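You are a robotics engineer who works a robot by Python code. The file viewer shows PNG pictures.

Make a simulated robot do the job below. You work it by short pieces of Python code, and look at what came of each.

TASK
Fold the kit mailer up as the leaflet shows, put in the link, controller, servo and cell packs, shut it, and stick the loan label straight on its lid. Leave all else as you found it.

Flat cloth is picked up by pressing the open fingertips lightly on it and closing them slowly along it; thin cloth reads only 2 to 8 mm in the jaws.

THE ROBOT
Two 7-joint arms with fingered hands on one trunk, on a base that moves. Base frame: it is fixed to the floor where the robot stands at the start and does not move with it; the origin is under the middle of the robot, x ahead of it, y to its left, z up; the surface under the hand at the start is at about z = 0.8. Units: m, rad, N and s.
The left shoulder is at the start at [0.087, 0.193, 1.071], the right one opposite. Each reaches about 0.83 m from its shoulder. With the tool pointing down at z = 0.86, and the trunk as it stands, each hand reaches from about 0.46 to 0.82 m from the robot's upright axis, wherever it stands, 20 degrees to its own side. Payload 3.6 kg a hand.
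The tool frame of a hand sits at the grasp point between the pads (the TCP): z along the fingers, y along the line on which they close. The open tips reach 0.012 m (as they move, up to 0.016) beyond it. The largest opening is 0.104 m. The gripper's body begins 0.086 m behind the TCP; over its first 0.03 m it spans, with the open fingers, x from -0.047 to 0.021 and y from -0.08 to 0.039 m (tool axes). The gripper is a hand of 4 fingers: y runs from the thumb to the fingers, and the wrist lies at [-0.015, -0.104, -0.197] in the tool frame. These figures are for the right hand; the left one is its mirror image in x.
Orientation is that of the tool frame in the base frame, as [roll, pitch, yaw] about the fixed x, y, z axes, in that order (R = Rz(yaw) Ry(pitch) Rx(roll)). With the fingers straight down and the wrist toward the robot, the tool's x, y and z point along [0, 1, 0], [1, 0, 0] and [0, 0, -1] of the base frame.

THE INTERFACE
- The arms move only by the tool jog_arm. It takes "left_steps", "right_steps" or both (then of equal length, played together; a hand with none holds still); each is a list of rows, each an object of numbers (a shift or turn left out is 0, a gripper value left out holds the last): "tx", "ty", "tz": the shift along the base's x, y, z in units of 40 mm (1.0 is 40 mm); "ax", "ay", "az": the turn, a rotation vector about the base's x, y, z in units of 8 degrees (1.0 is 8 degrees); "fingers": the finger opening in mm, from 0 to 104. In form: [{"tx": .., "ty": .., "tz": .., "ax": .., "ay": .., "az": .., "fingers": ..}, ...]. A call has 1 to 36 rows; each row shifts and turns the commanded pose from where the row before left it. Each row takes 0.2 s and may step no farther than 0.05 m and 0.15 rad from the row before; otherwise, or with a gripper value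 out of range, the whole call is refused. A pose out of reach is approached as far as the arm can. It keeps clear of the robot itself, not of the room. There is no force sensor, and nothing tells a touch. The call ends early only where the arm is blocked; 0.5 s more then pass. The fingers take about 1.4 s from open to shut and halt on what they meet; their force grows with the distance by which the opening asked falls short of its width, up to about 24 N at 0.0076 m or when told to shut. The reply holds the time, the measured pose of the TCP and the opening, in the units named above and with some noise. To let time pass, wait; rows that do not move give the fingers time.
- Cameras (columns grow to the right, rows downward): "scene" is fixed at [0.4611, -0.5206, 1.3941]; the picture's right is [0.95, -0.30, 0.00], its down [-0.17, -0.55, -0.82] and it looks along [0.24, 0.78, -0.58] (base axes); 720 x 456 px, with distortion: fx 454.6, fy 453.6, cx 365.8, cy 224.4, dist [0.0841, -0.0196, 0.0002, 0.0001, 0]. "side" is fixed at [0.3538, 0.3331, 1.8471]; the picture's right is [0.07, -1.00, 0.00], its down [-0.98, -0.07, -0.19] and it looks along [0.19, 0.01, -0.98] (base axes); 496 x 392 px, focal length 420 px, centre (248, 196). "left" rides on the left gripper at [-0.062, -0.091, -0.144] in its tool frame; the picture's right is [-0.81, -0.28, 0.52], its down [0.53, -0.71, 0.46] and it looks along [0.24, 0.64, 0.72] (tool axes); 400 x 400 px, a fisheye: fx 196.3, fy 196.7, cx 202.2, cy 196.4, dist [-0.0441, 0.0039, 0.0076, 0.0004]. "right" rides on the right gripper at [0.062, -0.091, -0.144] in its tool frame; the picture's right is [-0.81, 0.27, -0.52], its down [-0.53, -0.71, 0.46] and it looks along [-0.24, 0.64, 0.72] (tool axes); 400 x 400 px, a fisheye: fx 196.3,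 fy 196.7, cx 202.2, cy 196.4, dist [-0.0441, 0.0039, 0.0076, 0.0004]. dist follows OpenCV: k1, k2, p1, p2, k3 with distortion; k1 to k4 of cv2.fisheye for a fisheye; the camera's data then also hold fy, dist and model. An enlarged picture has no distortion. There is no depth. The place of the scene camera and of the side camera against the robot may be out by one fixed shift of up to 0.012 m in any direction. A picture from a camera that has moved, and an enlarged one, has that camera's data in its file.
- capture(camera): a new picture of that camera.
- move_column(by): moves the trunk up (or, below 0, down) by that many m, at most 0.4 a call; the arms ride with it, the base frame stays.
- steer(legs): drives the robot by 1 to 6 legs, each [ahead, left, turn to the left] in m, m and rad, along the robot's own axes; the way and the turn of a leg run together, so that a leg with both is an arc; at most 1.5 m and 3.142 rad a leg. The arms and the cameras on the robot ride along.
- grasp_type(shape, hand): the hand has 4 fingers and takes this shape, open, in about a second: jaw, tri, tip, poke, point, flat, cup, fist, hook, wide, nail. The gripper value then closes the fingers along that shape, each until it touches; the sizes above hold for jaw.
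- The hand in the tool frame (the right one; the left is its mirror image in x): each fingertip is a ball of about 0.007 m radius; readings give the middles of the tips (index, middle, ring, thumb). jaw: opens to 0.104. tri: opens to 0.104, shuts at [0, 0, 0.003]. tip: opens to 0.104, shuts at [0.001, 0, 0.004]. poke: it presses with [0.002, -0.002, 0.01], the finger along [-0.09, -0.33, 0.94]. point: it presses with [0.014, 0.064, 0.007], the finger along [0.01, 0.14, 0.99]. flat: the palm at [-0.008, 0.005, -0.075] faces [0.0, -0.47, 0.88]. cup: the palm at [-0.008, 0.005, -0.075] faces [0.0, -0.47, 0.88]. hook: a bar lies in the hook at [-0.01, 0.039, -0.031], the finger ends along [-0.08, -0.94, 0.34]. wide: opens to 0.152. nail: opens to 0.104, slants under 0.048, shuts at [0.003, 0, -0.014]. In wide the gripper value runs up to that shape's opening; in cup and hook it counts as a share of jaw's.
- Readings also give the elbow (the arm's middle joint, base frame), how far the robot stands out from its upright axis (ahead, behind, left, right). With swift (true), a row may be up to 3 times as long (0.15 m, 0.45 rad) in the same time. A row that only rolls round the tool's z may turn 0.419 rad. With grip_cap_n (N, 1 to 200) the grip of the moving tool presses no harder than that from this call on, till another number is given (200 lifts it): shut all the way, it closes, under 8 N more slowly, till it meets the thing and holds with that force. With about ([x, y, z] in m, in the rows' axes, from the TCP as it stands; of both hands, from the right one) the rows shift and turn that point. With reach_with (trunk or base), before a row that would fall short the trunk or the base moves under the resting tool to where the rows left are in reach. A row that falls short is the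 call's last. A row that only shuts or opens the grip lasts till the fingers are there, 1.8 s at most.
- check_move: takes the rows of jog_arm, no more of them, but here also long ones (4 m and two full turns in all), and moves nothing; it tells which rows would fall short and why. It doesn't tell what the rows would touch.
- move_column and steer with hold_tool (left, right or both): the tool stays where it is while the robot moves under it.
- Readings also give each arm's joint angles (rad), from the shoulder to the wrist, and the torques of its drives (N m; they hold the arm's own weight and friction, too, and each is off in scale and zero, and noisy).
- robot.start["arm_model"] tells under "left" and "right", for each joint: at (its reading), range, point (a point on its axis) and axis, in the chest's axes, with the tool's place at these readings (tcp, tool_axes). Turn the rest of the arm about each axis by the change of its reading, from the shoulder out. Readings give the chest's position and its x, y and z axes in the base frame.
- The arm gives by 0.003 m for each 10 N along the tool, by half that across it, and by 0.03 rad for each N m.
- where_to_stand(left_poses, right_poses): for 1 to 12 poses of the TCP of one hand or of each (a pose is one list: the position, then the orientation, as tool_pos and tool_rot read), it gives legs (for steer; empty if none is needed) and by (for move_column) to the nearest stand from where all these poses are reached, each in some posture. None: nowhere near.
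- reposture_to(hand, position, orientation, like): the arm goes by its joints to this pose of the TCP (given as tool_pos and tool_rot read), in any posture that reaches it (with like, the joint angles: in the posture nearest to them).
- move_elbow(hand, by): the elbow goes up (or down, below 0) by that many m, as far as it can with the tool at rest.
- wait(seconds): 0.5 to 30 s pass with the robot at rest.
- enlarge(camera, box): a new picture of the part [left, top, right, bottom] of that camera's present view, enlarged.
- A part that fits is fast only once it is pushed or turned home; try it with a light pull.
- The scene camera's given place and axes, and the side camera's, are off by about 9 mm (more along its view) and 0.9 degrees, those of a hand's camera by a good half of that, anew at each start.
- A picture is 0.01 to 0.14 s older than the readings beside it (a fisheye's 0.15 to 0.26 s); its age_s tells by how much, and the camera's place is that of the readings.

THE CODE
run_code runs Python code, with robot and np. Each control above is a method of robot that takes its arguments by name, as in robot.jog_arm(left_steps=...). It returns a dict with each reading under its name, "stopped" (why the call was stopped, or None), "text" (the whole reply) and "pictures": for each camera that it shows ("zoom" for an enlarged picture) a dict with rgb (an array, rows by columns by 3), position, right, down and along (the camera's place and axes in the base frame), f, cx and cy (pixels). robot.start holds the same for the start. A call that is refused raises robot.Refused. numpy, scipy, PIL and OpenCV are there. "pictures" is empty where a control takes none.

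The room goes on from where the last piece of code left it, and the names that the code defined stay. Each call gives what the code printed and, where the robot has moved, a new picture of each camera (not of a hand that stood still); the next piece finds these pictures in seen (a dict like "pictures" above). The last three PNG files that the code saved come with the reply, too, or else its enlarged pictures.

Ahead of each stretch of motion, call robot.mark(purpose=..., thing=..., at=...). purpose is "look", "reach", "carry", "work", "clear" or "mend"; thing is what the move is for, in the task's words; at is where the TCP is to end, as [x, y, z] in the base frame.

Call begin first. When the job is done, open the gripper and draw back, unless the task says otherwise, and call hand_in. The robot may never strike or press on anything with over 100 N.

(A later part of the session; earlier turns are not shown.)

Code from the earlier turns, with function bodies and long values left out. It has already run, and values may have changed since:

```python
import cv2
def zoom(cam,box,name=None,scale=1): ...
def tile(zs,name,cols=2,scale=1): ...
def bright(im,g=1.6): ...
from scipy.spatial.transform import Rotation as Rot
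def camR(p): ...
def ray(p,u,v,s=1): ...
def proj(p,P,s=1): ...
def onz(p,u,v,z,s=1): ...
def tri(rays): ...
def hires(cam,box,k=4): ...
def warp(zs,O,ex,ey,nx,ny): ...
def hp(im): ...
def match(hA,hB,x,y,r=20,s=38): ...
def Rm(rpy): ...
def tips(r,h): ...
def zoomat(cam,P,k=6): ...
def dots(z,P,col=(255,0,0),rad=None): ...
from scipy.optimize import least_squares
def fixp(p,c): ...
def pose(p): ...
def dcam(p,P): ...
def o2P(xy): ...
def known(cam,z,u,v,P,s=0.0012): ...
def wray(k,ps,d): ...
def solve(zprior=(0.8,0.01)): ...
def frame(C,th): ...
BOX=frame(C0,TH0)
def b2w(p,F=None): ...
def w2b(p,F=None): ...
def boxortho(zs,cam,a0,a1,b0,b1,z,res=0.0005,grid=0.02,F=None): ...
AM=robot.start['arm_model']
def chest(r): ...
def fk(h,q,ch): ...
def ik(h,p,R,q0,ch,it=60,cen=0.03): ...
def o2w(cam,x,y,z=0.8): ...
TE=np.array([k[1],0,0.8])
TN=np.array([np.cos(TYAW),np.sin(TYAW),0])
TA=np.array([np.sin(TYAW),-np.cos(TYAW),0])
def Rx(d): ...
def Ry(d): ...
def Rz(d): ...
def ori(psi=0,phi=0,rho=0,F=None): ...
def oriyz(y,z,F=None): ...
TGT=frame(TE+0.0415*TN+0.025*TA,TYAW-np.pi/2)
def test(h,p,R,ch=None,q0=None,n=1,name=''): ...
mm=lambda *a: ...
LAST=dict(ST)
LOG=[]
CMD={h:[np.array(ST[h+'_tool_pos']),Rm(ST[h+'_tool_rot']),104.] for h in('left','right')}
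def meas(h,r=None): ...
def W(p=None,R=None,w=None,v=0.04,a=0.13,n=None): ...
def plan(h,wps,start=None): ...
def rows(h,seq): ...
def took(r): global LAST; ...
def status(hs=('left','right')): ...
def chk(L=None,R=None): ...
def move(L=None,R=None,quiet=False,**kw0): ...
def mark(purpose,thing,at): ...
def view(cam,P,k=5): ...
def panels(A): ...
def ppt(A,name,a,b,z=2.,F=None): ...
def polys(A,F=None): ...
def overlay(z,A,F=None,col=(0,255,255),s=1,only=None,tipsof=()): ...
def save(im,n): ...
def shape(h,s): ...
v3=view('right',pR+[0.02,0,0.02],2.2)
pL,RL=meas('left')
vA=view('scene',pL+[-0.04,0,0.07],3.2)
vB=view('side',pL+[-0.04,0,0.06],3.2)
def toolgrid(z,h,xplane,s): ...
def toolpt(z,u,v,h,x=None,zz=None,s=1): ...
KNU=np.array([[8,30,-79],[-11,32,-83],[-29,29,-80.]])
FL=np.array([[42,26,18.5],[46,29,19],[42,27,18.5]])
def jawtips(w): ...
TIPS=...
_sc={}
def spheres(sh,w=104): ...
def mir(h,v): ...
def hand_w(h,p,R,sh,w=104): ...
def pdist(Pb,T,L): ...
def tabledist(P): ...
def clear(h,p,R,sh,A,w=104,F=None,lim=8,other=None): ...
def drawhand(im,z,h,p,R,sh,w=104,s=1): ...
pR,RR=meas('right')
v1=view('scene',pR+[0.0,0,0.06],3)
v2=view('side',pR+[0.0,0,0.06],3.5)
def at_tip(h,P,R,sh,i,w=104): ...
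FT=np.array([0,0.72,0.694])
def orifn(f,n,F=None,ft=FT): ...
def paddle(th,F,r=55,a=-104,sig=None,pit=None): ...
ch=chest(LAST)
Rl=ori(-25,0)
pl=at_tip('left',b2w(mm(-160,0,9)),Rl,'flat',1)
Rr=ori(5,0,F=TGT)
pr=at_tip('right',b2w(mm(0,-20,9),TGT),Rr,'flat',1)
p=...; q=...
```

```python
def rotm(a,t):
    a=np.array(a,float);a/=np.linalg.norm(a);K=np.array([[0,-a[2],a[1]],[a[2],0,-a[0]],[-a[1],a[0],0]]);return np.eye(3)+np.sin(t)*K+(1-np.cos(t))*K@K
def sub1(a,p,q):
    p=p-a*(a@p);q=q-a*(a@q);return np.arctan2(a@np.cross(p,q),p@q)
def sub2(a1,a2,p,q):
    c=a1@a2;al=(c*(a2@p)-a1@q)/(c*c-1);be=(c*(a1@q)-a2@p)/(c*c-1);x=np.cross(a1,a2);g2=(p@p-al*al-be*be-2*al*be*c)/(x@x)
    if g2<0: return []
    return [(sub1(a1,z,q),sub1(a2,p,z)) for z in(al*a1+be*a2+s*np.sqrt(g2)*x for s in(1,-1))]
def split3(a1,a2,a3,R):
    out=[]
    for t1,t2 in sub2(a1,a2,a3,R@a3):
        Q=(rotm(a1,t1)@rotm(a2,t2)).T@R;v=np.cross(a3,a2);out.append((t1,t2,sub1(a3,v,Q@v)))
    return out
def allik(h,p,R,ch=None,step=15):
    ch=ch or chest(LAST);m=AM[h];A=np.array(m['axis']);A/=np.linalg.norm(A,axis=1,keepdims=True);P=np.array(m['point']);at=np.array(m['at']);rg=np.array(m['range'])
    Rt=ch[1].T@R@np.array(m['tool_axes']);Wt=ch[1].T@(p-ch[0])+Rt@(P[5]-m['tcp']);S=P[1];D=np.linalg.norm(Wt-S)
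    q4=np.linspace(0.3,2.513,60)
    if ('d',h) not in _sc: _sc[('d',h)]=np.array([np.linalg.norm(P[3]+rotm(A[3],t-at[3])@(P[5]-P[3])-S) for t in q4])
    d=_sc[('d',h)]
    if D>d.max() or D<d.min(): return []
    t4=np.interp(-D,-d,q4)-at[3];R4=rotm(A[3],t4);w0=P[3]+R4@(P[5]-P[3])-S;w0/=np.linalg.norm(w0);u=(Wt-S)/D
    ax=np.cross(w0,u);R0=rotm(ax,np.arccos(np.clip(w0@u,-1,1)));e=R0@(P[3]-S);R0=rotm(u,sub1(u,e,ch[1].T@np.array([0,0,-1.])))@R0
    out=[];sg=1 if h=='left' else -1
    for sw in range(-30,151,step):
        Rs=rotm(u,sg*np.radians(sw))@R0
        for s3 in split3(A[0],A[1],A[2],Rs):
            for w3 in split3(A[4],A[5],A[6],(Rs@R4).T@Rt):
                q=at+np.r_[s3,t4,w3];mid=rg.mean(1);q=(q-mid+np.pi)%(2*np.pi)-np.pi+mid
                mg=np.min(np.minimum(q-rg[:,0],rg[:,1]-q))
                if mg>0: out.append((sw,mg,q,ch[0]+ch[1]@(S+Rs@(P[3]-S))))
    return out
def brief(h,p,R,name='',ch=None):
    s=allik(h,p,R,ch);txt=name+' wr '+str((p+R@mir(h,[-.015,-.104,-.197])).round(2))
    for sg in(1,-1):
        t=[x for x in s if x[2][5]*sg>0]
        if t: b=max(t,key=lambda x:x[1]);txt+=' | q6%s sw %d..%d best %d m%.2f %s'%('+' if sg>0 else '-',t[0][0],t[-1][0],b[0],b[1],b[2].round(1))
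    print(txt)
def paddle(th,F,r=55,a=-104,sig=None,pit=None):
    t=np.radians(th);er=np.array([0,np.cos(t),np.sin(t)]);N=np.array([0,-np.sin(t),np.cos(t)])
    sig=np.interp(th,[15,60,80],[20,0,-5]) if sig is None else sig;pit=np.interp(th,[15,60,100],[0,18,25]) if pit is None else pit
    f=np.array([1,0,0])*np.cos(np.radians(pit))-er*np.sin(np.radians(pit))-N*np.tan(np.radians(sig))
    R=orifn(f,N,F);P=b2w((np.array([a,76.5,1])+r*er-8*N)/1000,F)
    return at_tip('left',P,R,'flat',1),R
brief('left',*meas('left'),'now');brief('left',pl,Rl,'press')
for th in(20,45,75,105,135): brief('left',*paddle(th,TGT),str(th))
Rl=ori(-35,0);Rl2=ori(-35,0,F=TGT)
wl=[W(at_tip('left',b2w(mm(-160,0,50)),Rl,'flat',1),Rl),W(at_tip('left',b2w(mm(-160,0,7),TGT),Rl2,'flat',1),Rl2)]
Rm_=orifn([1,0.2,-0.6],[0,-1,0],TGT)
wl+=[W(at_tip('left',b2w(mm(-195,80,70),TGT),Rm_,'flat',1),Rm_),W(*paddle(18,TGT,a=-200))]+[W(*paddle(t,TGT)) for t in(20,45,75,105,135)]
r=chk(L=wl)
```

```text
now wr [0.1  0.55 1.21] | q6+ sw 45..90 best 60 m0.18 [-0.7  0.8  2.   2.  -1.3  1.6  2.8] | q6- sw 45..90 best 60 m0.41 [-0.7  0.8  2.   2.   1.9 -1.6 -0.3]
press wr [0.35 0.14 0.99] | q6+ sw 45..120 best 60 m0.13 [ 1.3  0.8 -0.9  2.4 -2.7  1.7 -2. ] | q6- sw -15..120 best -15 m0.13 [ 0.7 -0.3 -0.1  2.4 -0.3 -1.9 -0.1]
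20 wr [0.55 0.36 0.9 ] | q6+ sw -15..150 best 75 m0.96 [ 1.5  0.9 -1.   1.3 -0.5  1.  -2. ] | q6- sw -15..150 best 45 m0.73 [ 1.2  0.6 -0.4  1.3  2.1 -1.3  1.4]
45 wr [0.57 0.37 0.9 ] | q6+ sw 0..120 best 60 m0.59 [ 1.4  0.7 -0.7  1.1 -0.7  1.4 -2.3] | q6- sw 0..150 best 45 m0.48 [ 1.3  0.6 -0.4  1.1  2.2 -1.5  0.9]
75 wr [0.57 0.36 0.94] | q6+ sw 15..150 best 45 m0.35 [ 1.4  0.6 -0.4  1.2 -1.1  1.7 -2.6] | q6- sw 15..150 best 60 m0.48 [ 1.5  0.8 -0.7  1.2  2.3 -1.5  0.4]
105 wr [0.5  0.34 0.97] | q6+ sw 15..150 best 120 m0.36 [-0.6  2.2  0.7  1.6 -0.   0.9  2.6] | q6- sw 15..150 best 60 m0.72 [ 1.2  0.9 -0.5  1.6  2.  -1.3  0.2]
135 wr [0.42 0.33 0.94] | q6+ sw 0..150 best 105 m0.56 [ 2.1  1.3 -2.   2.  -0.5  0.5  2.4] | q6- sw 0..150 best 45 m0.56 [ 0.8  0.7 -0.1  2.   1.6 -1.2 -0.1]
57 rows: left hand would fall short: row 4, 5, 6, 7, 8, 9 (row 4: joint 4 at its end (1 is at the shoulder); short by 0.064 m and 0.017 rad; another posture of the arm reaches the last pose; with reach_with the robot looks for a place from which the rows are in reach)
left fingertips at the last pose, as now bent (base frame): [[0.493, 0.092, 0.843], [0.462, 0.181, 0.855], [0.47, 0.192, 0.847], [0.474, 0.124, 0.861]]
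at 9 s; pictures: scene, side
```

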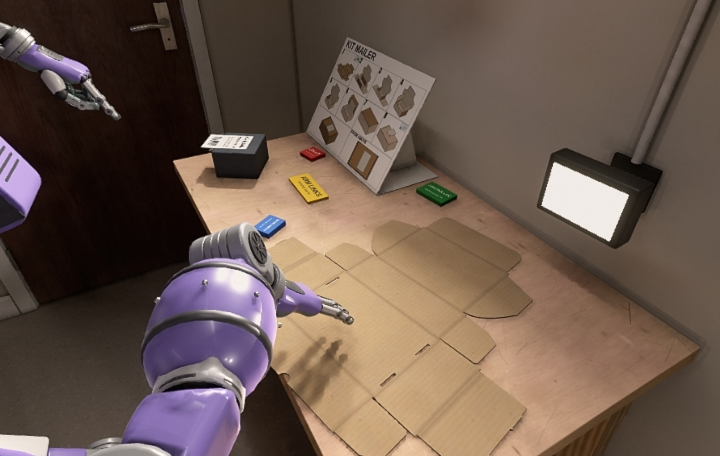

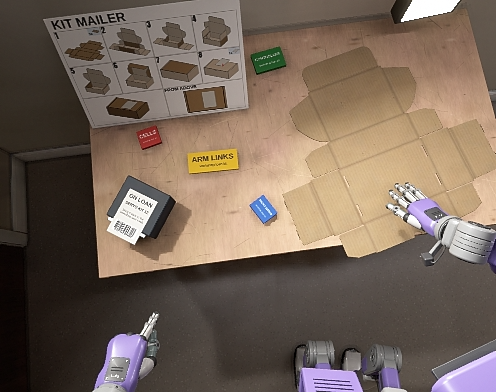

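```python
def tipW(h,P,R,sh='flat',i=1,w=104,**k): return W(at_tip(h,P,R,sh,i,w),R,**k)
Rl=ori(-80,5);Rl2=ori(-80,5,F=TGT);Rr=ori(35,5);Rr2=ori(45,5,F=TGT)
wl=[tipW('left',b2w(mm(-150,25,50)),Rl),tipW('left',b2w(mm(-150,25,7)),Rl),tipW('left',b2w(mm(-150,25,7),TGT),Rl2)]
wr=[tipW('right',b2w(mm(10,-58,30)),Rr),tipW('right',b2w(mm(10,-58,7)),Rr),tipW('right',b2w(mm(10,-58,7),TGT),Rr2),tipW('right',b2w(mm(10,-20,7),TGT),ori(35,5,F=TGT))]
for w in wl: brief('left',w['p'],w['R'])
for w in wr: brief('right',w['p'],w['R'])
wl+=[tipW('left',b2w(mm(-195,80,70),TGT),Rm_),W(*paddle(18,TGT,a=-200))]+[W(*paddle(t,TGT)) for t in(20,45,75,105,135)]
r=chk(L=wl);r=chk(R=wr)
```

```text
wr [0.45 0.32 1.01] | q6+ sw 15..150 best 120 m0.47 [-0.3  2.1  0.5  1.9 -0.9  0.4  2.5] | q6- sw 15..150 best 60 m0.58 [ 1.2  1.  -0.4  1.9  1.4 -1.2 -0.4]
 wr [0.45 0.32 0.97] | q6+ sw 0..150 best 120 m0.47 [-0.5  2.1  0.6  1.9 -1.   0.3  2.5] | q6- sw 0..150 best 45 m0.62 [ 1.   0.7 -0.2  1.9  1.2 -1.4 -0.5]
 wr [0.43 0.34 0.97] | q6+ sw 15..150 best 75 m0.59 [ 1.1  1.2 -0.6  1.9 -1.5  1.1  2.4] | q6- sw 15..150 best 60 m0.59 [ 0.9  1.  -0.3  1.9  1.5 -1.3 -0.7]
 wr [ 0.47 -0.24  0.99] | q6+ sw 0..135 best 30 m0.32 [ 1.1  0.5 -0.2  1.9 -2.1  1.6  2.7] | q6- sw 0..135 best 45 m0.59 [ 1.2  0.7 -0.4  1.9  1.2 -1.4 -0.4]
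 wr [ 0.47 -0.24  0.97] | q6+ sw 0..135 best 30 m0.37 [ 1.   0.5 -0.2  1.9 -2.1  1.6  2.6] | q6- sw 0..120 best 45 m0.61 [ 1.1  0.6 -0.4  1.9  1.2 -1.4 -0.4]
 wr [ 0.35 -0.22  0.97] | q6+ sw 0..120 best 15 m0.13 [ 0.7  0.2  0.   2.4 -2.3  1.8  2.7] | q6- sw 0..135 best 15 m0.13 [ 0.7  0.2  0.   2.4  0.8 -1.8 -0.5]
 wr [ 0.35 -0.19  0.97] | q6+ sw -15..120 best 75 m0.15 [ 1.3  1.  -1.   2.4 -2.3  1.  -2.7] | q6- sw -15..135 best 15 m0.15 [ 0.7  0.2 -0.1  2.4  0.7 -1.7 -0.3]
62 rows: left hand would fall short: row 18, 19, 20, 21, 22, 23, 24, 25, 26 (row 18: joint 1, 5 at its end (1 is at the shoulder); short by 0.017 m and 0.192 rad; another posture of the arm reaches the last pose; with reach_with the robot looks for a place from which the rows are in reach)
left fingertips at the last pose, as now bent (base frame): [[0.492, 0.092, 0.842], [0.462, 0.181, 0.854], [0.469, 0.192, 0.846], [0.474, 0.125, 0.86]]
12 rows: right hand would fall short: row 6 (row 6: joint 7 at its end (1 is at the shoulder); short by 0.014 m and 0.122 rad; another posture of the arm reaches the last pose; with reach_with the robot looks for a place from which the rows are in reach)
right fingertips at the last pose, as now bent (base frame): [[0.48, -0.02, 0.814], [0.504, -0.026, 0.813], [0.514, -0.047, 0.817], [0.432, -0.028, 0.836]]
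at 9 s; pictures: scene, side
```

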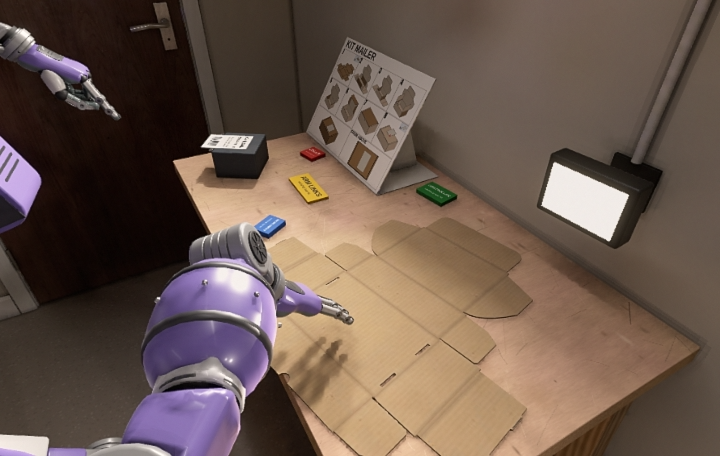

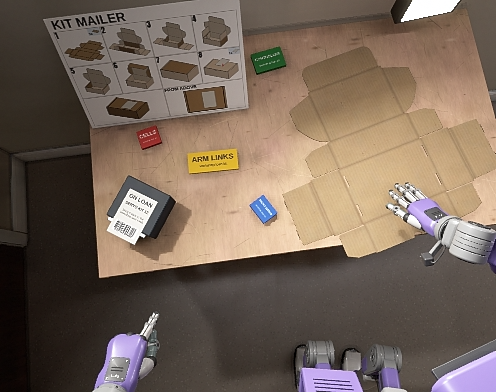

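```python
def likeq(h,p,R,sw=60,sg=-1):
    s=[x for x in allik(h,p,R) if x[2][5]*sg>0 and x[2][1]<1.6];return min(s,key=lambda x:abs(x[0]-sw))[2]
def simjoint(h,q1,sh,n=10):
    q0=np.array(LAST[h+'_joint angles'])
    for t in np.linspace(0,1,n):
        p,R,P,_=fk(h,q0+(q1-q0)*t,chest(LAST));S,r,g=hand_w(h,p,R,sh);print('  ',p.round(3),'low',round(float((S[:,2]-r/1000).min()),3),'elb',P[3].round(2))
hl=tipW('left',b2w(mm(-150,25,80)),Rl);hr=tipW('right',b2w(mm(10,-58,80)),Rr)
ql=likeq('left',hl['p'],Rl);qr=likeq('right',hr['p'],Rr);print(ql,qr)
simjoint('left',ql,'flat');simjoint('right',qr,'flat')
print(clear('left',hl['p'],Rl,'flat',{},other=('right',hr['p'],Rr,'flat')))
```

```text
[ 1.2338  0.9961 -0.4416  1.9435  1.4584 -1.2778 -0.3311] [ 1.4372  0.853  -0.6995  1.9562  1.3857 -1.2594 -0.2257]
   [0.202 0.538 1.011] low 1.017 elb [-0.09  0.44  1.02]
   [0.239 0.524 0.961] low 0.97 elb [-0.07  0.45  0.98]
   [0.284 0.498 0.921] low 0.933 elb [-0.04  0.45  0.95]
   [0.333 0.462 0.892] low 0.907 elb [-0.    0.45  0.92]
   [0.379 0.417 0.874] low 0.892 elb [0.04 0.45 0.9 ]
   [0.42  0.369 0.865] low 0.885 elb [0.08 0.45 0.9 ]
   [0.454 0.321 0.862] low 0.884 elb [0.12 0.45 0.9 ]
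   [0.479 0.276 0.861] low 0.883 elb [0.15 0.45 0.91]
   [0.498 0.238 0.86 ] low 0.88 elb [0.19 0.45 0.92]
   [0.511 0.211 0.858] low 0.873 elb [0.22 0.45 0.94]
   [ 0.496 -0.039  0.841] low 0.826 elb [ 0.36 -0.35  1.06]
   [0.436 0.046 0.878] low 0.835 elb [ 0.35 -0.36  1.04]
   [0.416 0.101 0.969] low 0.888 elb [ 0.34 -0.37  1.02]
   [0.449 0.108 1.069] low 0.968 elb [ 0.34 -0.37  1.01]
   [0.524 0.069 1.132] low 1.009 elb [ 0.33 -0.38  1.  ]
   [0.607 0.005 1.132] low 1.008 elb [ 0.32 -0.39  0.98]
   [ 0.661 -0.059  1.072] low 0.964 elb [ 0.3  -0.39  0.97]
   [ 0.661 -0.102  0.981] low 0.939 elb [ 0.29 -0.4   0.96]
   [ 0.607 -0.12   0.899] low 0.914 elb [ 0.28 -0.41  0.95]
   [ 0.514 -0.123  0.858] low 0.873 elb [ 0.27 -0.41  0.94]
{}
at 9 s; pictures: none, as the robot has not moved
```

```python
def repost(h,p,R,like=None):
    kw=dict(hand=h,position=[float(v) for v in p],orientation=[float(v) for v in Rot.from_matrix(R).as_euler('xyz')])
    if like is not None: kw['like']=[float(v) for v in like]
    r=robot.reposture_to(**kw);took(r);CMD[h][0]=np.array(p);CMD[h][1]=R
    if r['stopped']: CMD[h][0],CMD[h][1]=meas(h);print(r['text'][:300])
    status((h,))
mark('reach','kit mailer',hr['p'])
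try: repost('right',hr['p'],Rr,qr)
except robot.Refused as e: print('refused',e)
```

```text
right box [  58.2 -146.3   58.1] err(box) [ 1.1 -0.9  0.5] rot err [-0.1  0.1 -0.2] w 0.0 q [ 1.43  0.85 -0.7   1.96  1.38 -1.26 -0.22]
t 14.0 stopped None
at 14 s; pictures: scene, right, side
```

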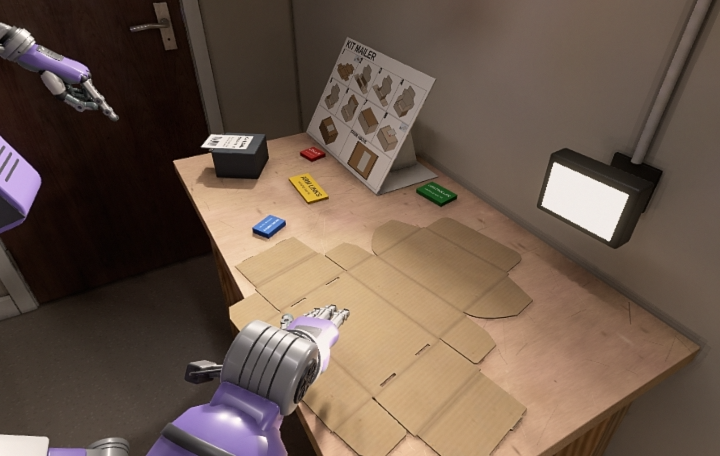

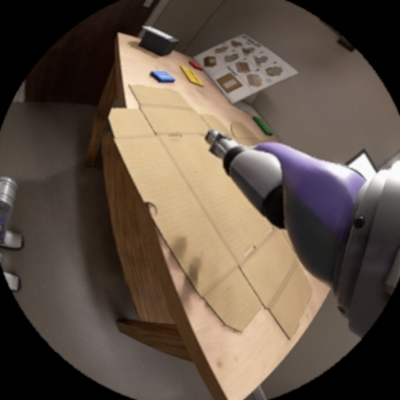

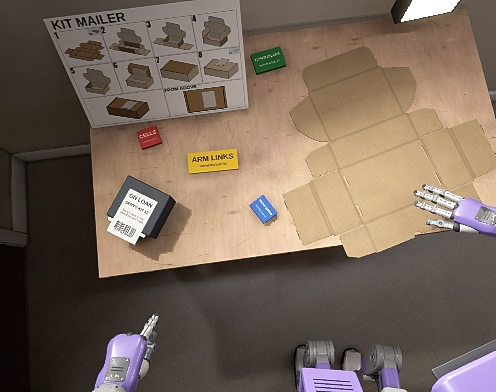

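```python
mark('reach','kit mailer',hl['p'])
shape('left','flat')
try: repost('left',hl['p'],Rl,ql)
except robot.Refused as e: print('refused',e)
SH={'left':'flat','right':'flat'}
def mkframe(x):
    R=Rot.from_rotvec([0,0,x[2]]).as_matrix();C=np.array([x[0],x[1],0.8])
    if len(x)>3 and x[3]!=0:
        Q=Rot.from_rotvec(TA*x[3]).as_matrix();C=TE+Q@(C-TE);R=Q@R
    return C,R
def fx(F): return np.array([F[0][0],F[0][1],np.arctan2(F[1][1,0],F[1][0,0])])
def occluded(z,P,A,F,names):
    o=np.array(z['position']);occ=np.zeros(len(P),bool);d=P-o;L_=np.linalg.norm(d,axis=1);u=d/L_[:,None]
    for h in('left','right'):
        S,r,g=hand_w(h,*meas(h),SH[h] if SH[h] in('flat','point','jaw') else 'jaw',CMD[h][2])
        w_=S[g==21][-1];e_=np.array(LAST[h+'_elbow']);S=np.r_[S,np.linspace(w_,e_,7)];r=np.r_[r,[65]*7]
        k=np.linalg.norm(S-o,axis=1)>r/1000+0.012;S=S[k];r=r[k]
        t=u@(S-o).T;dd=np.linalg.norm(S-o,axis=1)[None]**2-t**2
        occ|=((dd<((r+3)/1000)**2)&(t>0)&(t<L_[:,None]+0.01)).any(1)
    ob=w2b(o,F)*1000;Pb=w2b(P,F)*1000
    for k,(T,L) in panels(A).items():
        n=T[:3,2];p0=T[:3,3]+n;den=(Pb-ob)@n;t=((p0-ob)@n)/np.where(abs(den)<1e-9,1e-9,den)
        X=ob+(Pb-ob)*t[:,None];inside=pdist(X,T,L)<-0.99
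        occ|=inside&(t>0)&((1-t)*L_*1000>6)&(names!=k)
    return occ
def edgepts(A,only=None,ds=5.):
    out=[]
    for k,(T,L) in panels(A).items():
        if only and k not in only: continue
        L=np.array(L,float);E=[(L[i],L[i+1]) for i in range(len(L)-1)] if k!='base' else []
        if k=='base':
            for s in(1,-1):
                for t in(1,-1): E+=[(np.array([s*112.,t*26]),np.array([s*112.,t*54]))]
            E=[]
        if k in('front',): E=[(L[1],np.array([-12,-155.])),(np.array([12,-155.]),L[2])]
        if k in('back','lid'): E=[]
        if k[:3]=='out': E=[E[0],E[2]]
        for a,b in E:
            n=int(np.linalg.norm(b-a)/ds)
            for t in(np.arange(n)+0.5)/max(n,1): out.append((k,a+(b-a)*t,(b-a)/np.linalg.norm(b-a)))
    return out
def fit(zs,A,F,keys=(),pose_=True,only=None,rad=(8,5,3,2),tilt=None,verbose=True):
    """edge fit; rad = search radii in mm"""
    A=dict(A);E=edgepts(A,only);names=np.array([e[0] for e in E]);X=np.array([[*e[1],1,1] for e in E]);X2=np.array([[*(e[1]+e[2]),1,1] for e in E])
    x0=np.r_[fx(F) if tilt is None else F,0 if tilt is None else tilt]
    def un(x):
        xx=x0.copy();i=0
        if pose_: xx[:3]=x[:3]*[.001,.001,np.pi/180];i=3
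        if tilt is not None: xx[3]=np.radians(x[i]);i+=1
        return {**A,**dict(zip(keys,x[i:]))},mkframe(xx),xx
    def wp(x,X):
        A_,F_,_=un(x);pn=panels(A_);P=np.zeros((len(X),3))
        for k in set(names): P[names==k]=(X[names==k]@pn[k][0].T)[:,:3]
        return b2w(P/1000,F_)
    x=np.r_[x0[:3]*[1000,1000,180/np.pi] if pose_ else [],[] if tilt is None else np.degrees(tilt),[A.get(k,0.) for k in keys]].astype(float)
    ims=[cv2.GaussianBlur(cv2.cvtColor(z['rgb'],cv2.COLOR_RGB2LAB).astype(np.float32)*[1,4,4],(0,0),0.8).astype(np.float32) for z in zs]
    for r_ in rad:
        obs=[];A_,F_,_=un(x);P=wp(x,X);P2=wp(x,X2)
        for z,im in zip(zs,ims):
            uv=proj(z,P);t=proj(z,P2)-uv;t/=np.linalg.norm(t,axis=1,keepdims=True)+1e-9;n=np.c_[-t[:,1],t[:,0]]
            dep=np.linalg.norm(P-z['position'],axis=1);sc=z['f']/dep/1000;s=np.linspace(-1,1,41)
            Q=uv[:,None]+n[:,None]*(s[None]*r_*sc[:,None])[...,None];h_,w_=im.shape[:2]
            ok=(Q[...,0].min(1)>1)&(Q[...,1].min(1)>1)&(Q[...,0].max(1)<w_-2)&(Q[...,1].max(1)<h_-2)&~occluded(z,P,A_,F_,names)&((P-z['position'])@z['along']>0.02)
            smp=lambda Q:cv2.remap(im,Q[...,0].astype(np.float32),Q[...,1].astype(np.float32),cv2.INTER_LINEAR)
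            G=np.linalg.norm(sum(smp(Q+n[:,None]+k*t[:,None])-smp(Q-n[:,None]+k*t[:,None]) for k in(-2,0,2))/3,axis=2)
            G=np.minimum(G,60+0.1*G)*(1-0.3*s**2);j=G.argmax(1);ok&=(G.max(1)>9)&(j>0)&(j<40)
            obs.append((z,ok,Q[np.arange(len(Q)),j],n,sc))
        xs=x.copy()
        def f(x):
            P=wp(x,X);return np.concatenate([(((proj(z,P)-q)*n).sum(1)/sc)[ok] for z,ok,q,n,sc in obs]+[(x-xs)*0.05])
        sol=least_squares(f,x,loss='cauchy',f_scale=max(0.7,r_/5));x=sol.x
    A_,F_,xx=un(x)
    if verbose:
        cnt={k:int(sum((o[1]&(names==k)).sum() for o in obs)) for k in set(names)}
        print('fit',x.round(1),keys,'med',np.median(abs(sol.fun)).round(2),{k:v for k,v in sorted(cnt.items())})
    return A_,F_,xx
def zs_(cam,box):
    z=zoom(cam,box);q=fixp(z,cam);q['raw']=z;return q
zA=zs_('side',[270,35,496,280]);zB=zs_('scene',[215,200,545,456])
ANG,BOX,_=fit([zA,zB],{},BOX,rad=(10,8,5,3,2));save(overlay(zA,ANG,s=2),'a.png')
```

```text
left flat 0.0001 [[-12.2, 91.8, -18.5], [10.7, 104.0, -16.1], [31.0, 91.5, -17.5], [-41.7, 56.6, -47.6]] None
left box [-244.4   -3.3   59.1] err(box) [0.7 0.1 1.5] rot err [-0.2  0.1  0. ] w 0.0001 q [ 1.23  0.98 -0.42  1.94  1.45 -1.3  -0.33]
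t 18.9 stopped None
fit [624.3  -5.6 -64.6] () med 0.33 {np.str_('ebL'): 76, np.str_('ebR'): 74, np.str_('efL'): 40, np.str_('efR'): 45, np.str_('front'): 33, np.str_('inL'): 75, np.str_('inR'): 79, np.str_('outL'): 46, np.str_('outR'): 55, np.str_('tuck'): 128, np.str_('wingL'): 81, np.str_('wingR'): 81}
at 19 s; pictures: scene, left, side, a.png
```

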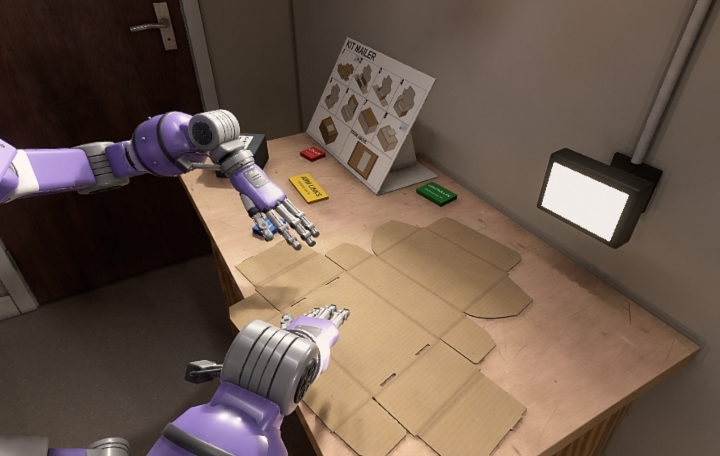

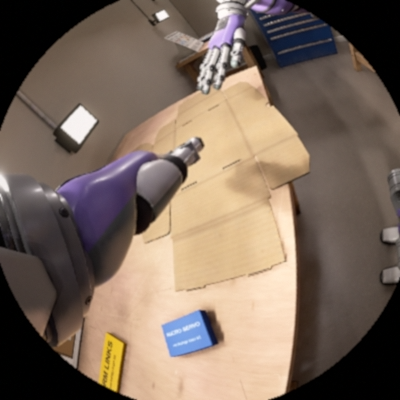

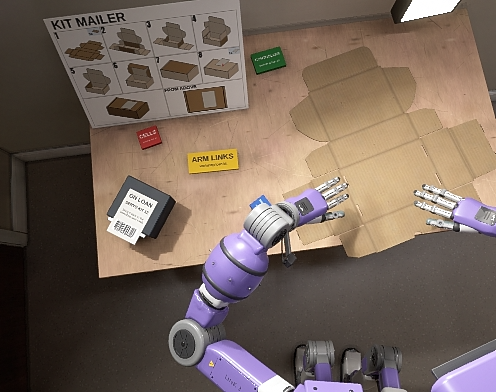

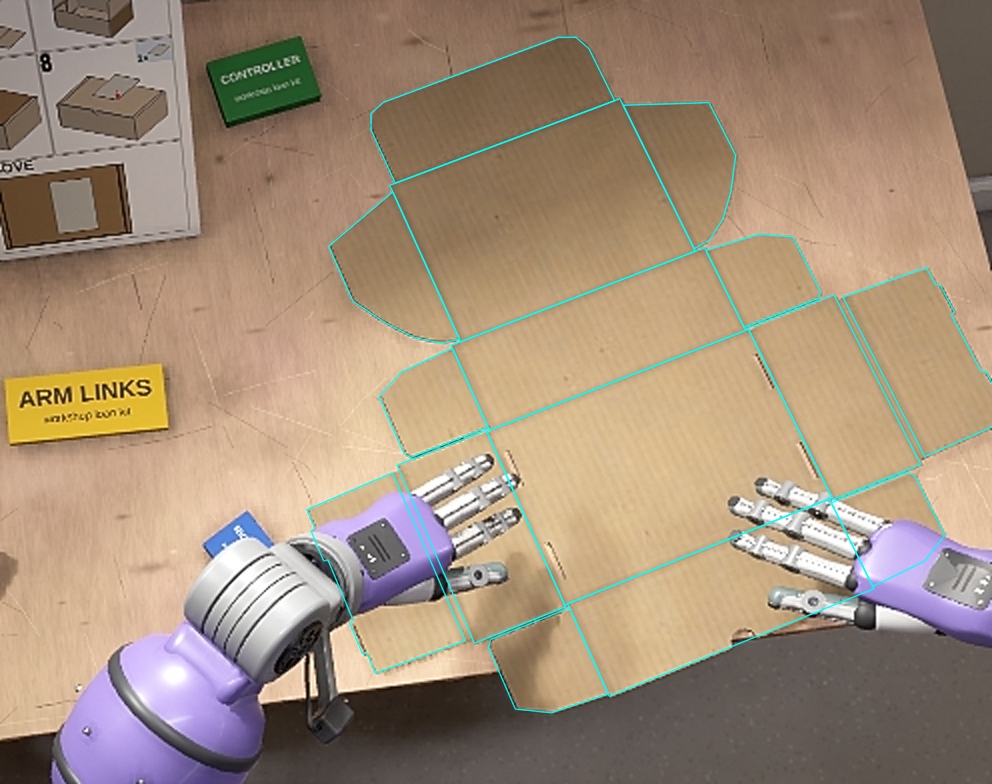

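```python
def ltip(h,i): return np.array(LAST[h+'_fingertips'][i])
FREE={h:np.array(LAST[h+'_fingertips']) for h in('left','right')}
def tw(h,P,R,i=1,**k): return W(np.array(P)-R@FREE[h][i],R,**k)
def ptips(h): print(h,'tips box',(w2b(tips(LAST,h))*1000).round(1).tolist(),'flex',((np.array(LAST[h+'_fingertips'])-FREE[h])*1000).round(1).tolist())
def lerpF(F0,F1,t): return mkframe(fx(F0)+(fx(F1)-fx(F0))*t)
B0=BOX
def dragw(t,z=5.5,**k):
    F=lerpF(B0,TGT,t)
    return tw('left',b2w(mm(-150,25,z),F),ori(-80,5,F=F),**k),tw('right',b2w(mm(10,-58,z),F),ori(35+10*t,5,F=F),**k)
a=dragw(0,16);b=dragw(0,v=0.005)
mark('reach','kit mailer',b[1]['p'])
move(L=[a[0],b[0]],R=[a[1],b[1]]);ptips('left');ptips('right')
c=dragw(0.45,n=4);mark('work','kit mailer',c[1]['p'])
move(L=[c[0]],R=[c[1]]);ptips('left');ptips('right')
zA=zs_('side',[270,35,496,280]);save(overlay(zA,ANG,lerpF(B0,TGT,0.45),s=2),'a.png')
```

```text
left box [-250.2   -2.7  -21.6] err(box) [0.  0.8 2.5] rot err [ 0.  -0.5  0.4] w 0.0001 q [ 1.06  0.97 -0.46  1.86  1.4  -1.12 -0.48]
right box [  60.4 -151.7  -21.8] err(box) [ 0.1 -1.5  0.9] rot err [0.2 0.3 0.2] w 0.0 q [ 1.27  0.84 -0.72  1.9   1.3  -1.11 -0.34]
t 20.3 stopped None
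left tips box [[-158.1, 3.0, 9.0], [-149.0, 27.5, 9.7], [-162.0, 46.0, 11.9], [-191.8, -33.4, 30.6]] flex [[-0.9, 1.9, -2.0], [0.8, 1.6, -0.7], [0.0, 0.0, 0.0], [0.0, 0.0, 0.0]]
right tips box [[-0.6, -83.6, 9.4], [9.4, -59.8, 9.1], [31.9, -54.7, 11.7], [-2.1, -132.2, 31.0]] flex [[-0.4, -0.9, -1.3], [0.6, 0.5, -2.0], [0.0, 0.0, 0.0], [0.0, 0.0, 0.0]]
left box [-265.2  -21.9  -22.7] err(box) [ 0.2 -0.3  1.4] rot err [-0.1 -0.5  0.1] w 0.0001 q [ 1.02  1.02 -0.43  1.88  1.52 -1.14 -0.61]
right box [  34.7 -197.9  -22. ] err(box) [-0.2 -0.2  0.7] rot err [ 0.6  0.  -0. ] w 0.096 q [ 1.14  0.95 -0.7   2.13  1.2  -1.07 -0.16]
t 21.6 stopped None
left tips box [[-172.8, -27.1, 9.1], [-162.9, -3.8, 6.9], [-172.1, 16.7, 10.9], [-210.7, -58.8, 29.7]] flex [[-1.5, 2.2, -3.1], [0.3, -0.2, 0.9], [0.0, 0.0, 0.0], [0.0, 0.0, 0.0]]
right tips box [[-26.9, -127.1, 12.7], [-12.9, -105.3, 8.1], [9.3, -100.2, 12.1], [-27.5, -176.7, 30.6]] flex [[1.4, 1.7, -4.4], [0.5, -0.5, -0.9], [0.0, 0.0, 0.0], [0.0, 0.0, 0.0]]
at 22 s; pictures: scene, right, left, side, a.png
```

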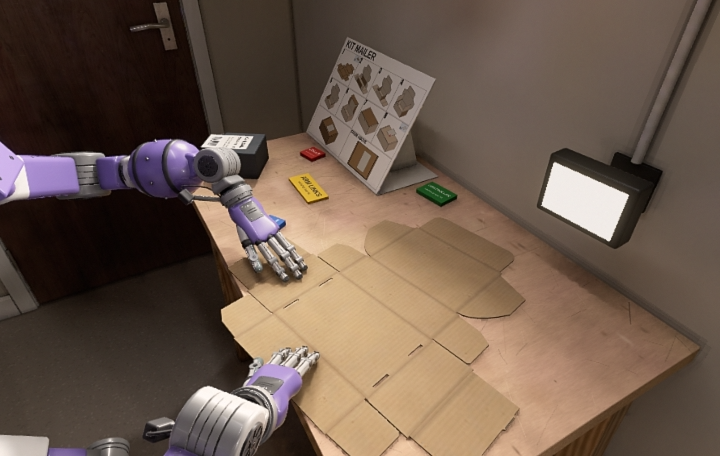

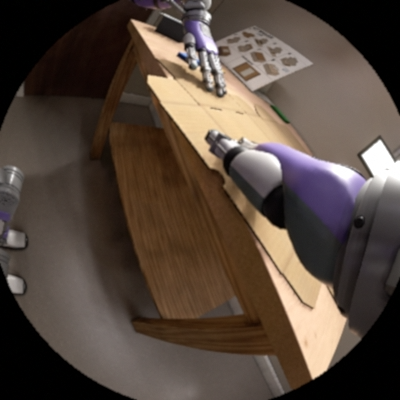

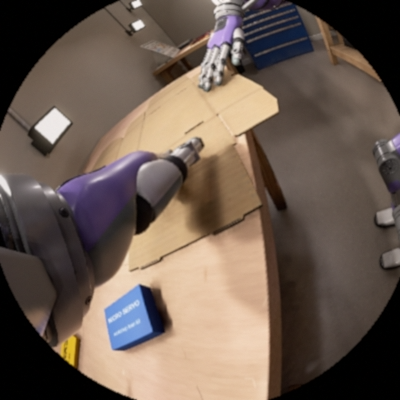

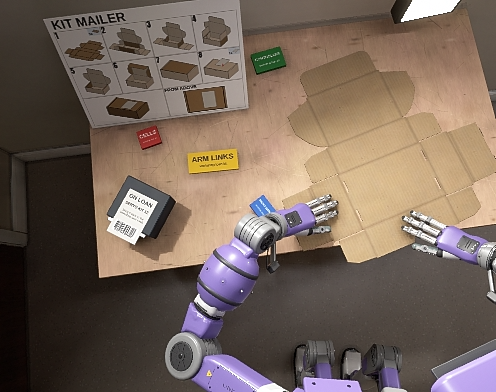

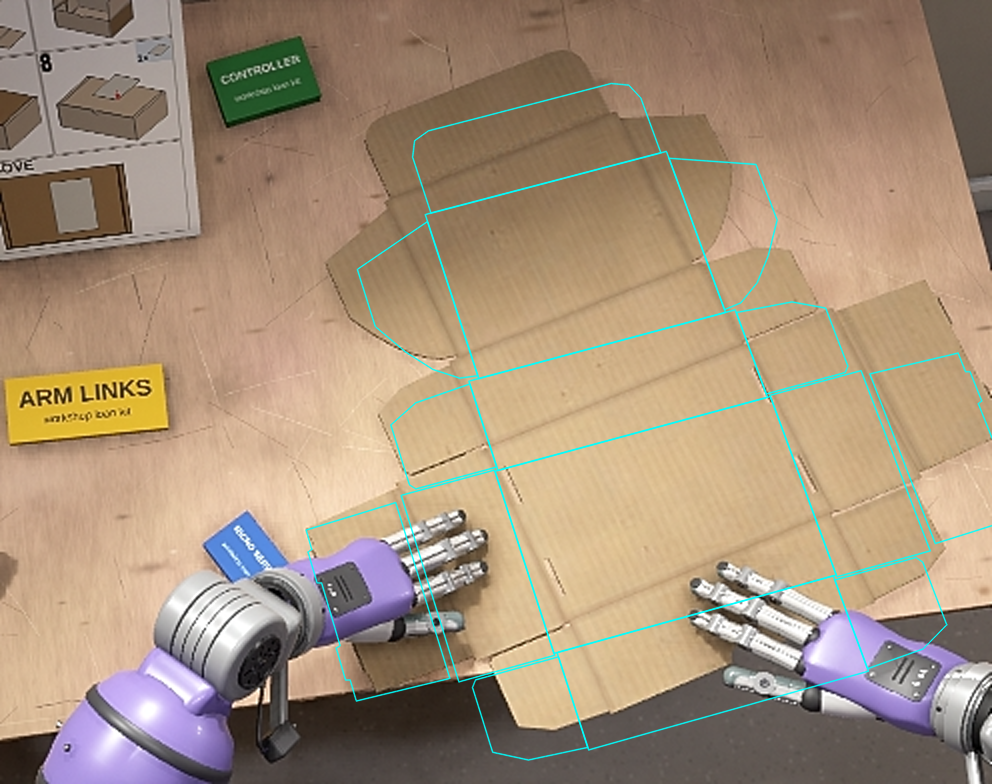

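```python
for l in LOG[-4:]:
    print(l['time'],l['left_joint torques'],l['right_joint torques'])
zA=zs_('side',[270,35,496,280]);zB=zs_('scene',[215,200,545,456])
ANG,BOX,_=fit([zA,zB],{},mkframe(fx(B0)+[-0.011,-0.003,0]),rad=(10,8,5,3,2))
ptips('left');ptips('right')
v1=view('scene',tips(LAST,'left')[1],6);v2=view('scene',tips(LAST,'right')[1],6)
tile([overlay(v1,ANG,tipsof=['left']),overlay(v2,ANG,tipsof=['right'])],'a.png')
print('edge at b', [round(float(1000*((TE-b2w(mm(a,0,0)))@TN)/(BOX[1][:,1]@TN)),1) for a in(-280,-200,-118,0,118)])
```

```text
14.9 [-2.34, 3.57, 7.75, -0.04, 0.15, 0.87, -0.03] [11.96, 3.64, 7.17, 2.25, 0.23, 0.97, 0.02]
18.9 [7.49, 4.73, 8.78, 1.95, 0.17, 0.94, -0.07] [12.12, 4.47, 7.22, 2.18, 0.26, 1.0, 0.04]
20.3 [6.03, 5.96, 7.82, 2.42, 0.18, 0.5, -0.09] [9.76, 5.61, 6.43, 2.44, 0.19, 0.49, -0.03]
21.6 [5.24, 6.39, 7.01, 1.94, 0.12, -0.05, -0.11] [8.31, 5.74, 5.89, 2.57, 0.36, 0.5, -0.06]
fit [611.7  -4.4 -63.9] () med 0.36 {np.str_('ebL'): 76, np.str_('ebR'): 74, np.str_('efL'): 76, np.str_('efR'): 65, np.str_('front'): 46, np.str_('inL'): 74, np.str_('inR'): 81, np.str_('outL'): 60, np.str_('outR'): 56, np.str_('tuck'): 126, np.str_('wingL'): 84, np.str_('wingR'): 83}
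left tips box [[-166.5, -14.4, 9.1], [-156.3, 8.8, 6.9], [-165.4, 29.3, 10.9], [-204.8, -45.7, 29.7]] flex [[-1.5, 2.2, -3.1], [0.3, -0.2, 0.9], [0.0, 0.0, 0.0], [0.0, 0.0, 0.0]]
right tips box [[-21.8, -116.0, 12.7], [-7.5, -94.4, 8.1], [14.7, -89.6, 12.1], [-22.9, -165.7, 30.6]] flex [[1.4, 1.7, -4.4], [0.5, -0.5, -0.9], [0.0, 0.0, 0.0], [0.0, 0.0, 0.0]]
edge at b [-67.7, -88.4, -109.6, -140.2, -170.7]
at 22 s; pictures: a.png
```

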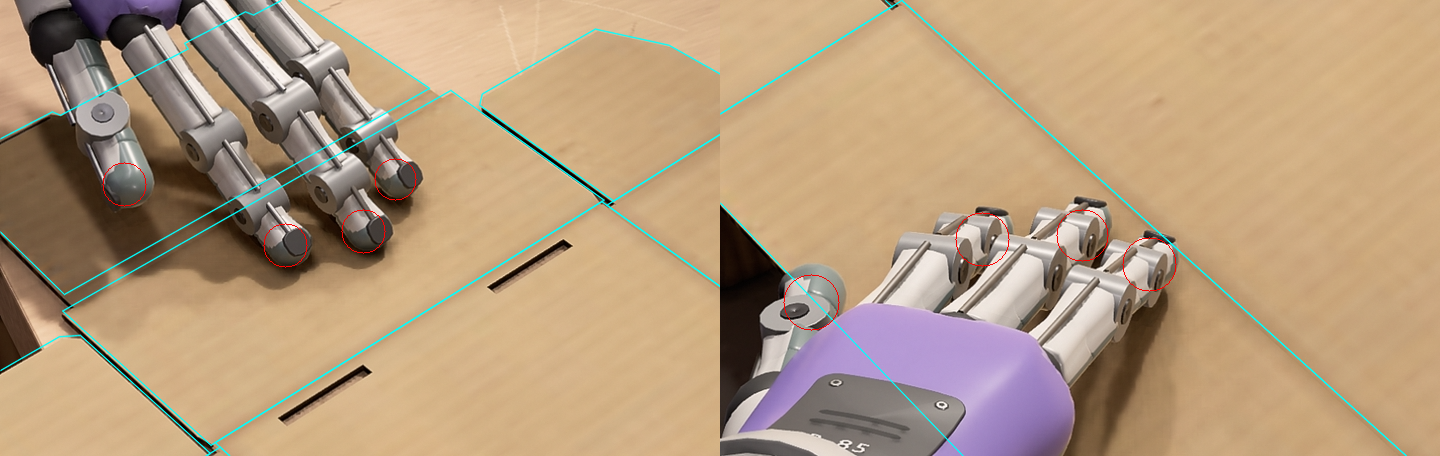

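```python
B0=BOX
def dragw(t,z=-2,**k):
    F=lerpF(B0,TGT,t)
    return tw('left',b2w(mm(-156,9,z),F),ori(-86,0,F=F),**k),tw('right',b2w(mm(10,-50,z),F),ori(35+10*t,0,F=F),**k)
a=dragw(0,18);b=dragw(0,v=0.008)
mark('mend','kit mailer',b[1]['p'])
move(L=[W(n=3),b[0]],R=[W(CMD['right'][0]+[0,0,0.012]),a[1],b[1]]);ptips('left');ptips('right');print(LAST['left_joint torques'],LAST['right_joint torques'])
c=dragw(0.3,n=4);mark('work','kit mailer',c[1]['p'])
move(L=[c[0]],R=[c[1]]);ptips('left');ptips('right');print(LAST['left_joint torques'],LAST['right_joint torques'])
zA=zs_('side',[270,35,496,280]);save(overlay(zA,ANG,lerpF(B0,TGT,0.3),s=2),'a.png')
```

```text
left box [-258.8   -9.3  -17.8] err(box) [ 2.1 -0.3  4.6] rot err [ 0.4 -1.6  0.3] w 0.0963 q [ 1.07  1.02 -0.46  1.9   1.45 -1.2  -0.53]
right box [  61.1 -144.1  -18. ] err(box) [-0.4 -0.2  3. ] rot err [ 1.1  0.4 -0.3] w 0.096 q [ 1.32  0.81 -0.75  1.91  1.26 -1.21 -0.28]
t 23.3 stopped None
left tips box [[-163.0, -14.2, 8.8], [-152.4, 8.4, 7.8], [-163.9, 29.8, 9.5], [-200.5, -46.0, 30.6]] flex [[-1.9, 3.6, -4.2], [-0.9, 2.2, -2.1], [0.0, 0.0, 0.0], [0.0, 0.0, 0.0]]
right tips box [[-3.6, -72.9, 9.5], [7.6, -49.2, 6.9], [31.9, -45.2, 8.7], [-3.8, -121.3, 30.6]] flex [[1.4, 1.7, -4.4], [1.5, 2.5, -3.6], [0.0, 0.0, 0.0], [0.0, 0.0, 0.0]]
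[3.97, 5.66, 4.27, 1.36, -0.16, -0.48, -0.07] [9.02, 4.45, 5.01, 2.32, 0.01, 0.13, 0.0]
left box [-268.7  -15.7  -15.9] err(box) [1.3 0.3 6.5] rot err [ 0.6 -1.9  0.2] w 0.0 q [ 1.05  1.04 -0.45  1.9   1.52 -1.21 -0.63]
right box [  46.8 -171.4  -17. ] err(box) [0.6 1.1 4. ] rot err [ 1.5  0.6 -0.4] w 0.0 q [ 1.25  0.88 -0.73  2.05  1.22 -1.18 -0.18]
t 24.6 stopped None
left tips box [[-171.9, -28.8, 12.4], [-162.2, -4.8, 8.5], [-171.2, 15.8, 12.0], [-213.7, -57.0, 32.6]] flex [[-2.5, 5.4, -5.5], [0.7, 1.3, -0.3], [0.0, 0.0, 0.0], [0.0, 0.0, 0.0]]
right tips box [[-15.4, -98.3, 9.6], [-1.7, -74.7, 8.2], [20.4, -73.4, 10.0], [-17.3, -147.3, 31.9]] flex [[0.6, 1.7, -2.8], [-1.0, 1.7, -3.2], [0.6, -1.3, 0.4], [0.0, 0.0, 0.0]]
[3.72, 6.56, 3.28, 1.21, -0.21, -1.63, -0.18] [6.91, 5.78, 4.0, 1.71, 0.43, -0.91, -0.15]
at 25 s; pictures: scene, right, left, side, a.png
```

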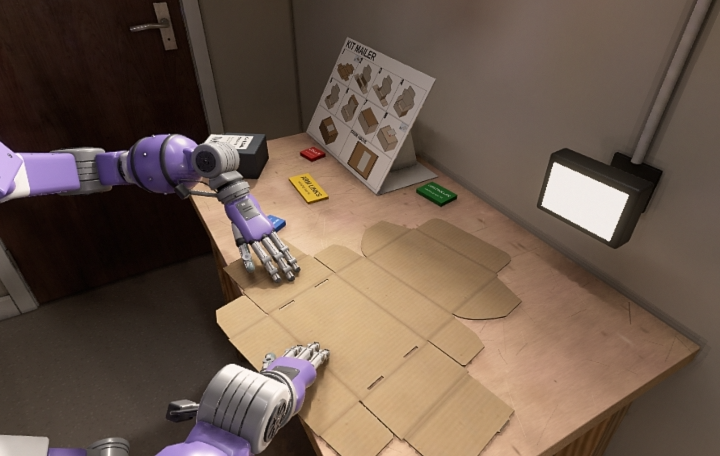

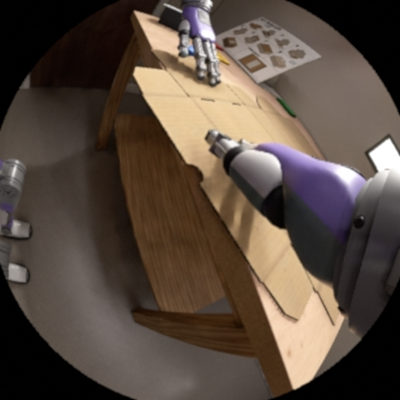

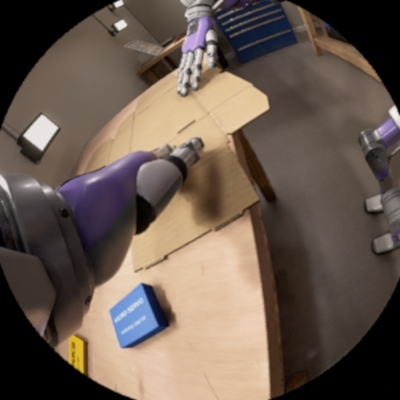

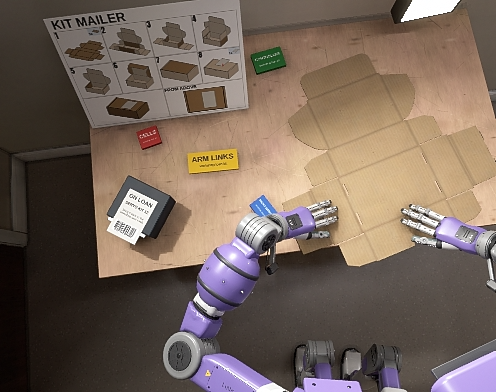

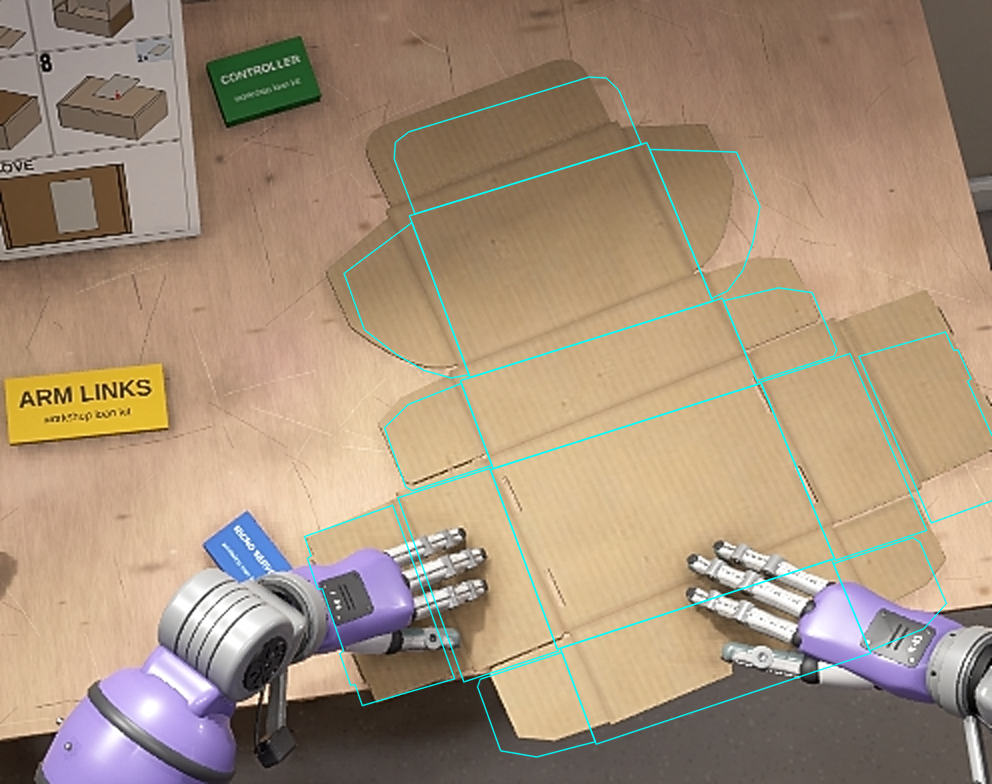

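```python
zA=zs_('side',[270,35,496,280]);zB=zs_('scene',[215,200,545,456])
ANG,BOX,_=fit([zA,zB],{},mkframe(fx(B0)+[-0.008,-0.003,0]),rad=(10,8,5,3,2))
def edgeb(F=None):
    F=F or BOX;return [round(float(1000*((TE-b2w(mm(a,0,0),F))@TN)/(F[1][:,1]@TN)),1) for a in(-280,-200,-118,-40,0,118)]
print('edge at b',edgeb())
def fwpinch(th,a,r,inp,F=None,off=0):
    """pinch on the front wall: fingers on its inner face"""
    t=np.radians(th);er=np.array([0,-np.cos(t),np.sin(t)]);N=np.array([0,np.sin(t),np.cos(t)])
    z=-er*np.cos(np.radians(inp))+np.array([-1,0,0])*np.sin(np.radians(inp))
    return b2w((np.array([a,-76.5,1])+r*er+off*N)/1000,F),oriyz(N,z,F)
pP,RP=fwpinch(22,-40,64,15)
pA=b2w(mm(-40,-139,2));pre=pA-RP[:,2]*0.05;pre[2]=pA[2]+0.003
for nm,p in(('pre',pre),('at',pA)): print(nm,clear('right',p,RP,'jaw',{},w=45,lim=12))
print(clear('right',pP,RP,'jaw',{'front':22},w=2,lim=8))
pT,RT=fwpinch(22,-40,64,15,TGT)
up=CMD['right'][0]+[0,0,0.035]
wr=[W(up),W(pre+[-0.005,-0.01,0.075],RP),W(pre),W(pA),W(pP),W(pT,RT)]
for w in wr[1:]: brief('right',w['p'],RP)
r=chk(R=wr)
```

```text
fit [603.3  -4.7 -64. ] () med 0.37 {np.str_('ebL'): 76, np.str_('ebR'): 72, np.str_('efL'): 76, np.str_('efR'): 59, np.str_('front'): 29, np.str_('inL'): 73, np.str_('inR'): 76, np.str_('outL'): 59, np.str_('outR'): 57, np.str_('tuck'): 127, np.str_('wingL'): 83, np.str_('wingR'): 82}
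edge at b [-59.6, -80.1, -101.2, -121.2, -131.4, -161.7]
pre {}
at {}
{('front', 0): 0.3, ('front', 1): 0.3, ('front', 2): 1.0, ('front', 3): 0.3, ('front', 13): 6.2}
 wr [ 0.26 -0.22  0.85] | q6+ sw -15..150 best 0 m0.14 [ 0.2 -0.1  0.2  2.4 -1.6  0.8  1.9] | q6- sw -15..150 best 0 m0.14 [ 0.2 -0.1  0.2  2.4  1.6 -0.8 -1.2]
 wr [ 0.26 -0.21  0.78] | q6+ sw -15..120 best 15 m0.38 [ 0.1  0.2 -0.   2.1 -1.1  0.6  1.4] | q6- sw -15..120 best 15 m0.38 [ 0.1  0.2 -0.   2.1  2.1 -0.6 -1.7]
 wr [ 0.3  -0.18  0.78] | q6+ sw -15..120 best 15 m0.47 [ 0.3  0.2 -0.2  2.  -1.   0.4  1.3] | q6- sw -15..120 best 15 m0.47 [ 0.3  0.2 -0.2  2.   2.1 -0.4 -1.8]
 wr [ 0.3  -0.18  0.8 ] | q6+ sw -15..135 best 0 m0.40 [ 0.3  0.  -0.1  2.1 -1.4  0.6  1.7] | q6- sw -15..135 best 0 m0.40 [ 0.3  0.  -0.1  2.1  1.7 -0.6 -1.5]
 wr [ 0.22 -0.16  0.8 ] | q6+ sw -30..105 best -15 m0.23 [-0.  -0.1 -0.1  2.3 -1.4  0.7  1.5] | q6- sw -30..105 best -15 m0.23 [-0.  -0.1 -0.1  2.3  1.8 -0.7 -1.7]
19 rows: every row is in reach
right fingertips at the last pose, as now bent (base frame): [[0.387, 0.003, 0.924], [0.404, -0.016, 0.932], [0.406, -0.036, 0.921], [0.342, 0.016, 0.899]]
at 25 s; pictures: scene, side, 132_zoom.png, 133_zoom.png
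```

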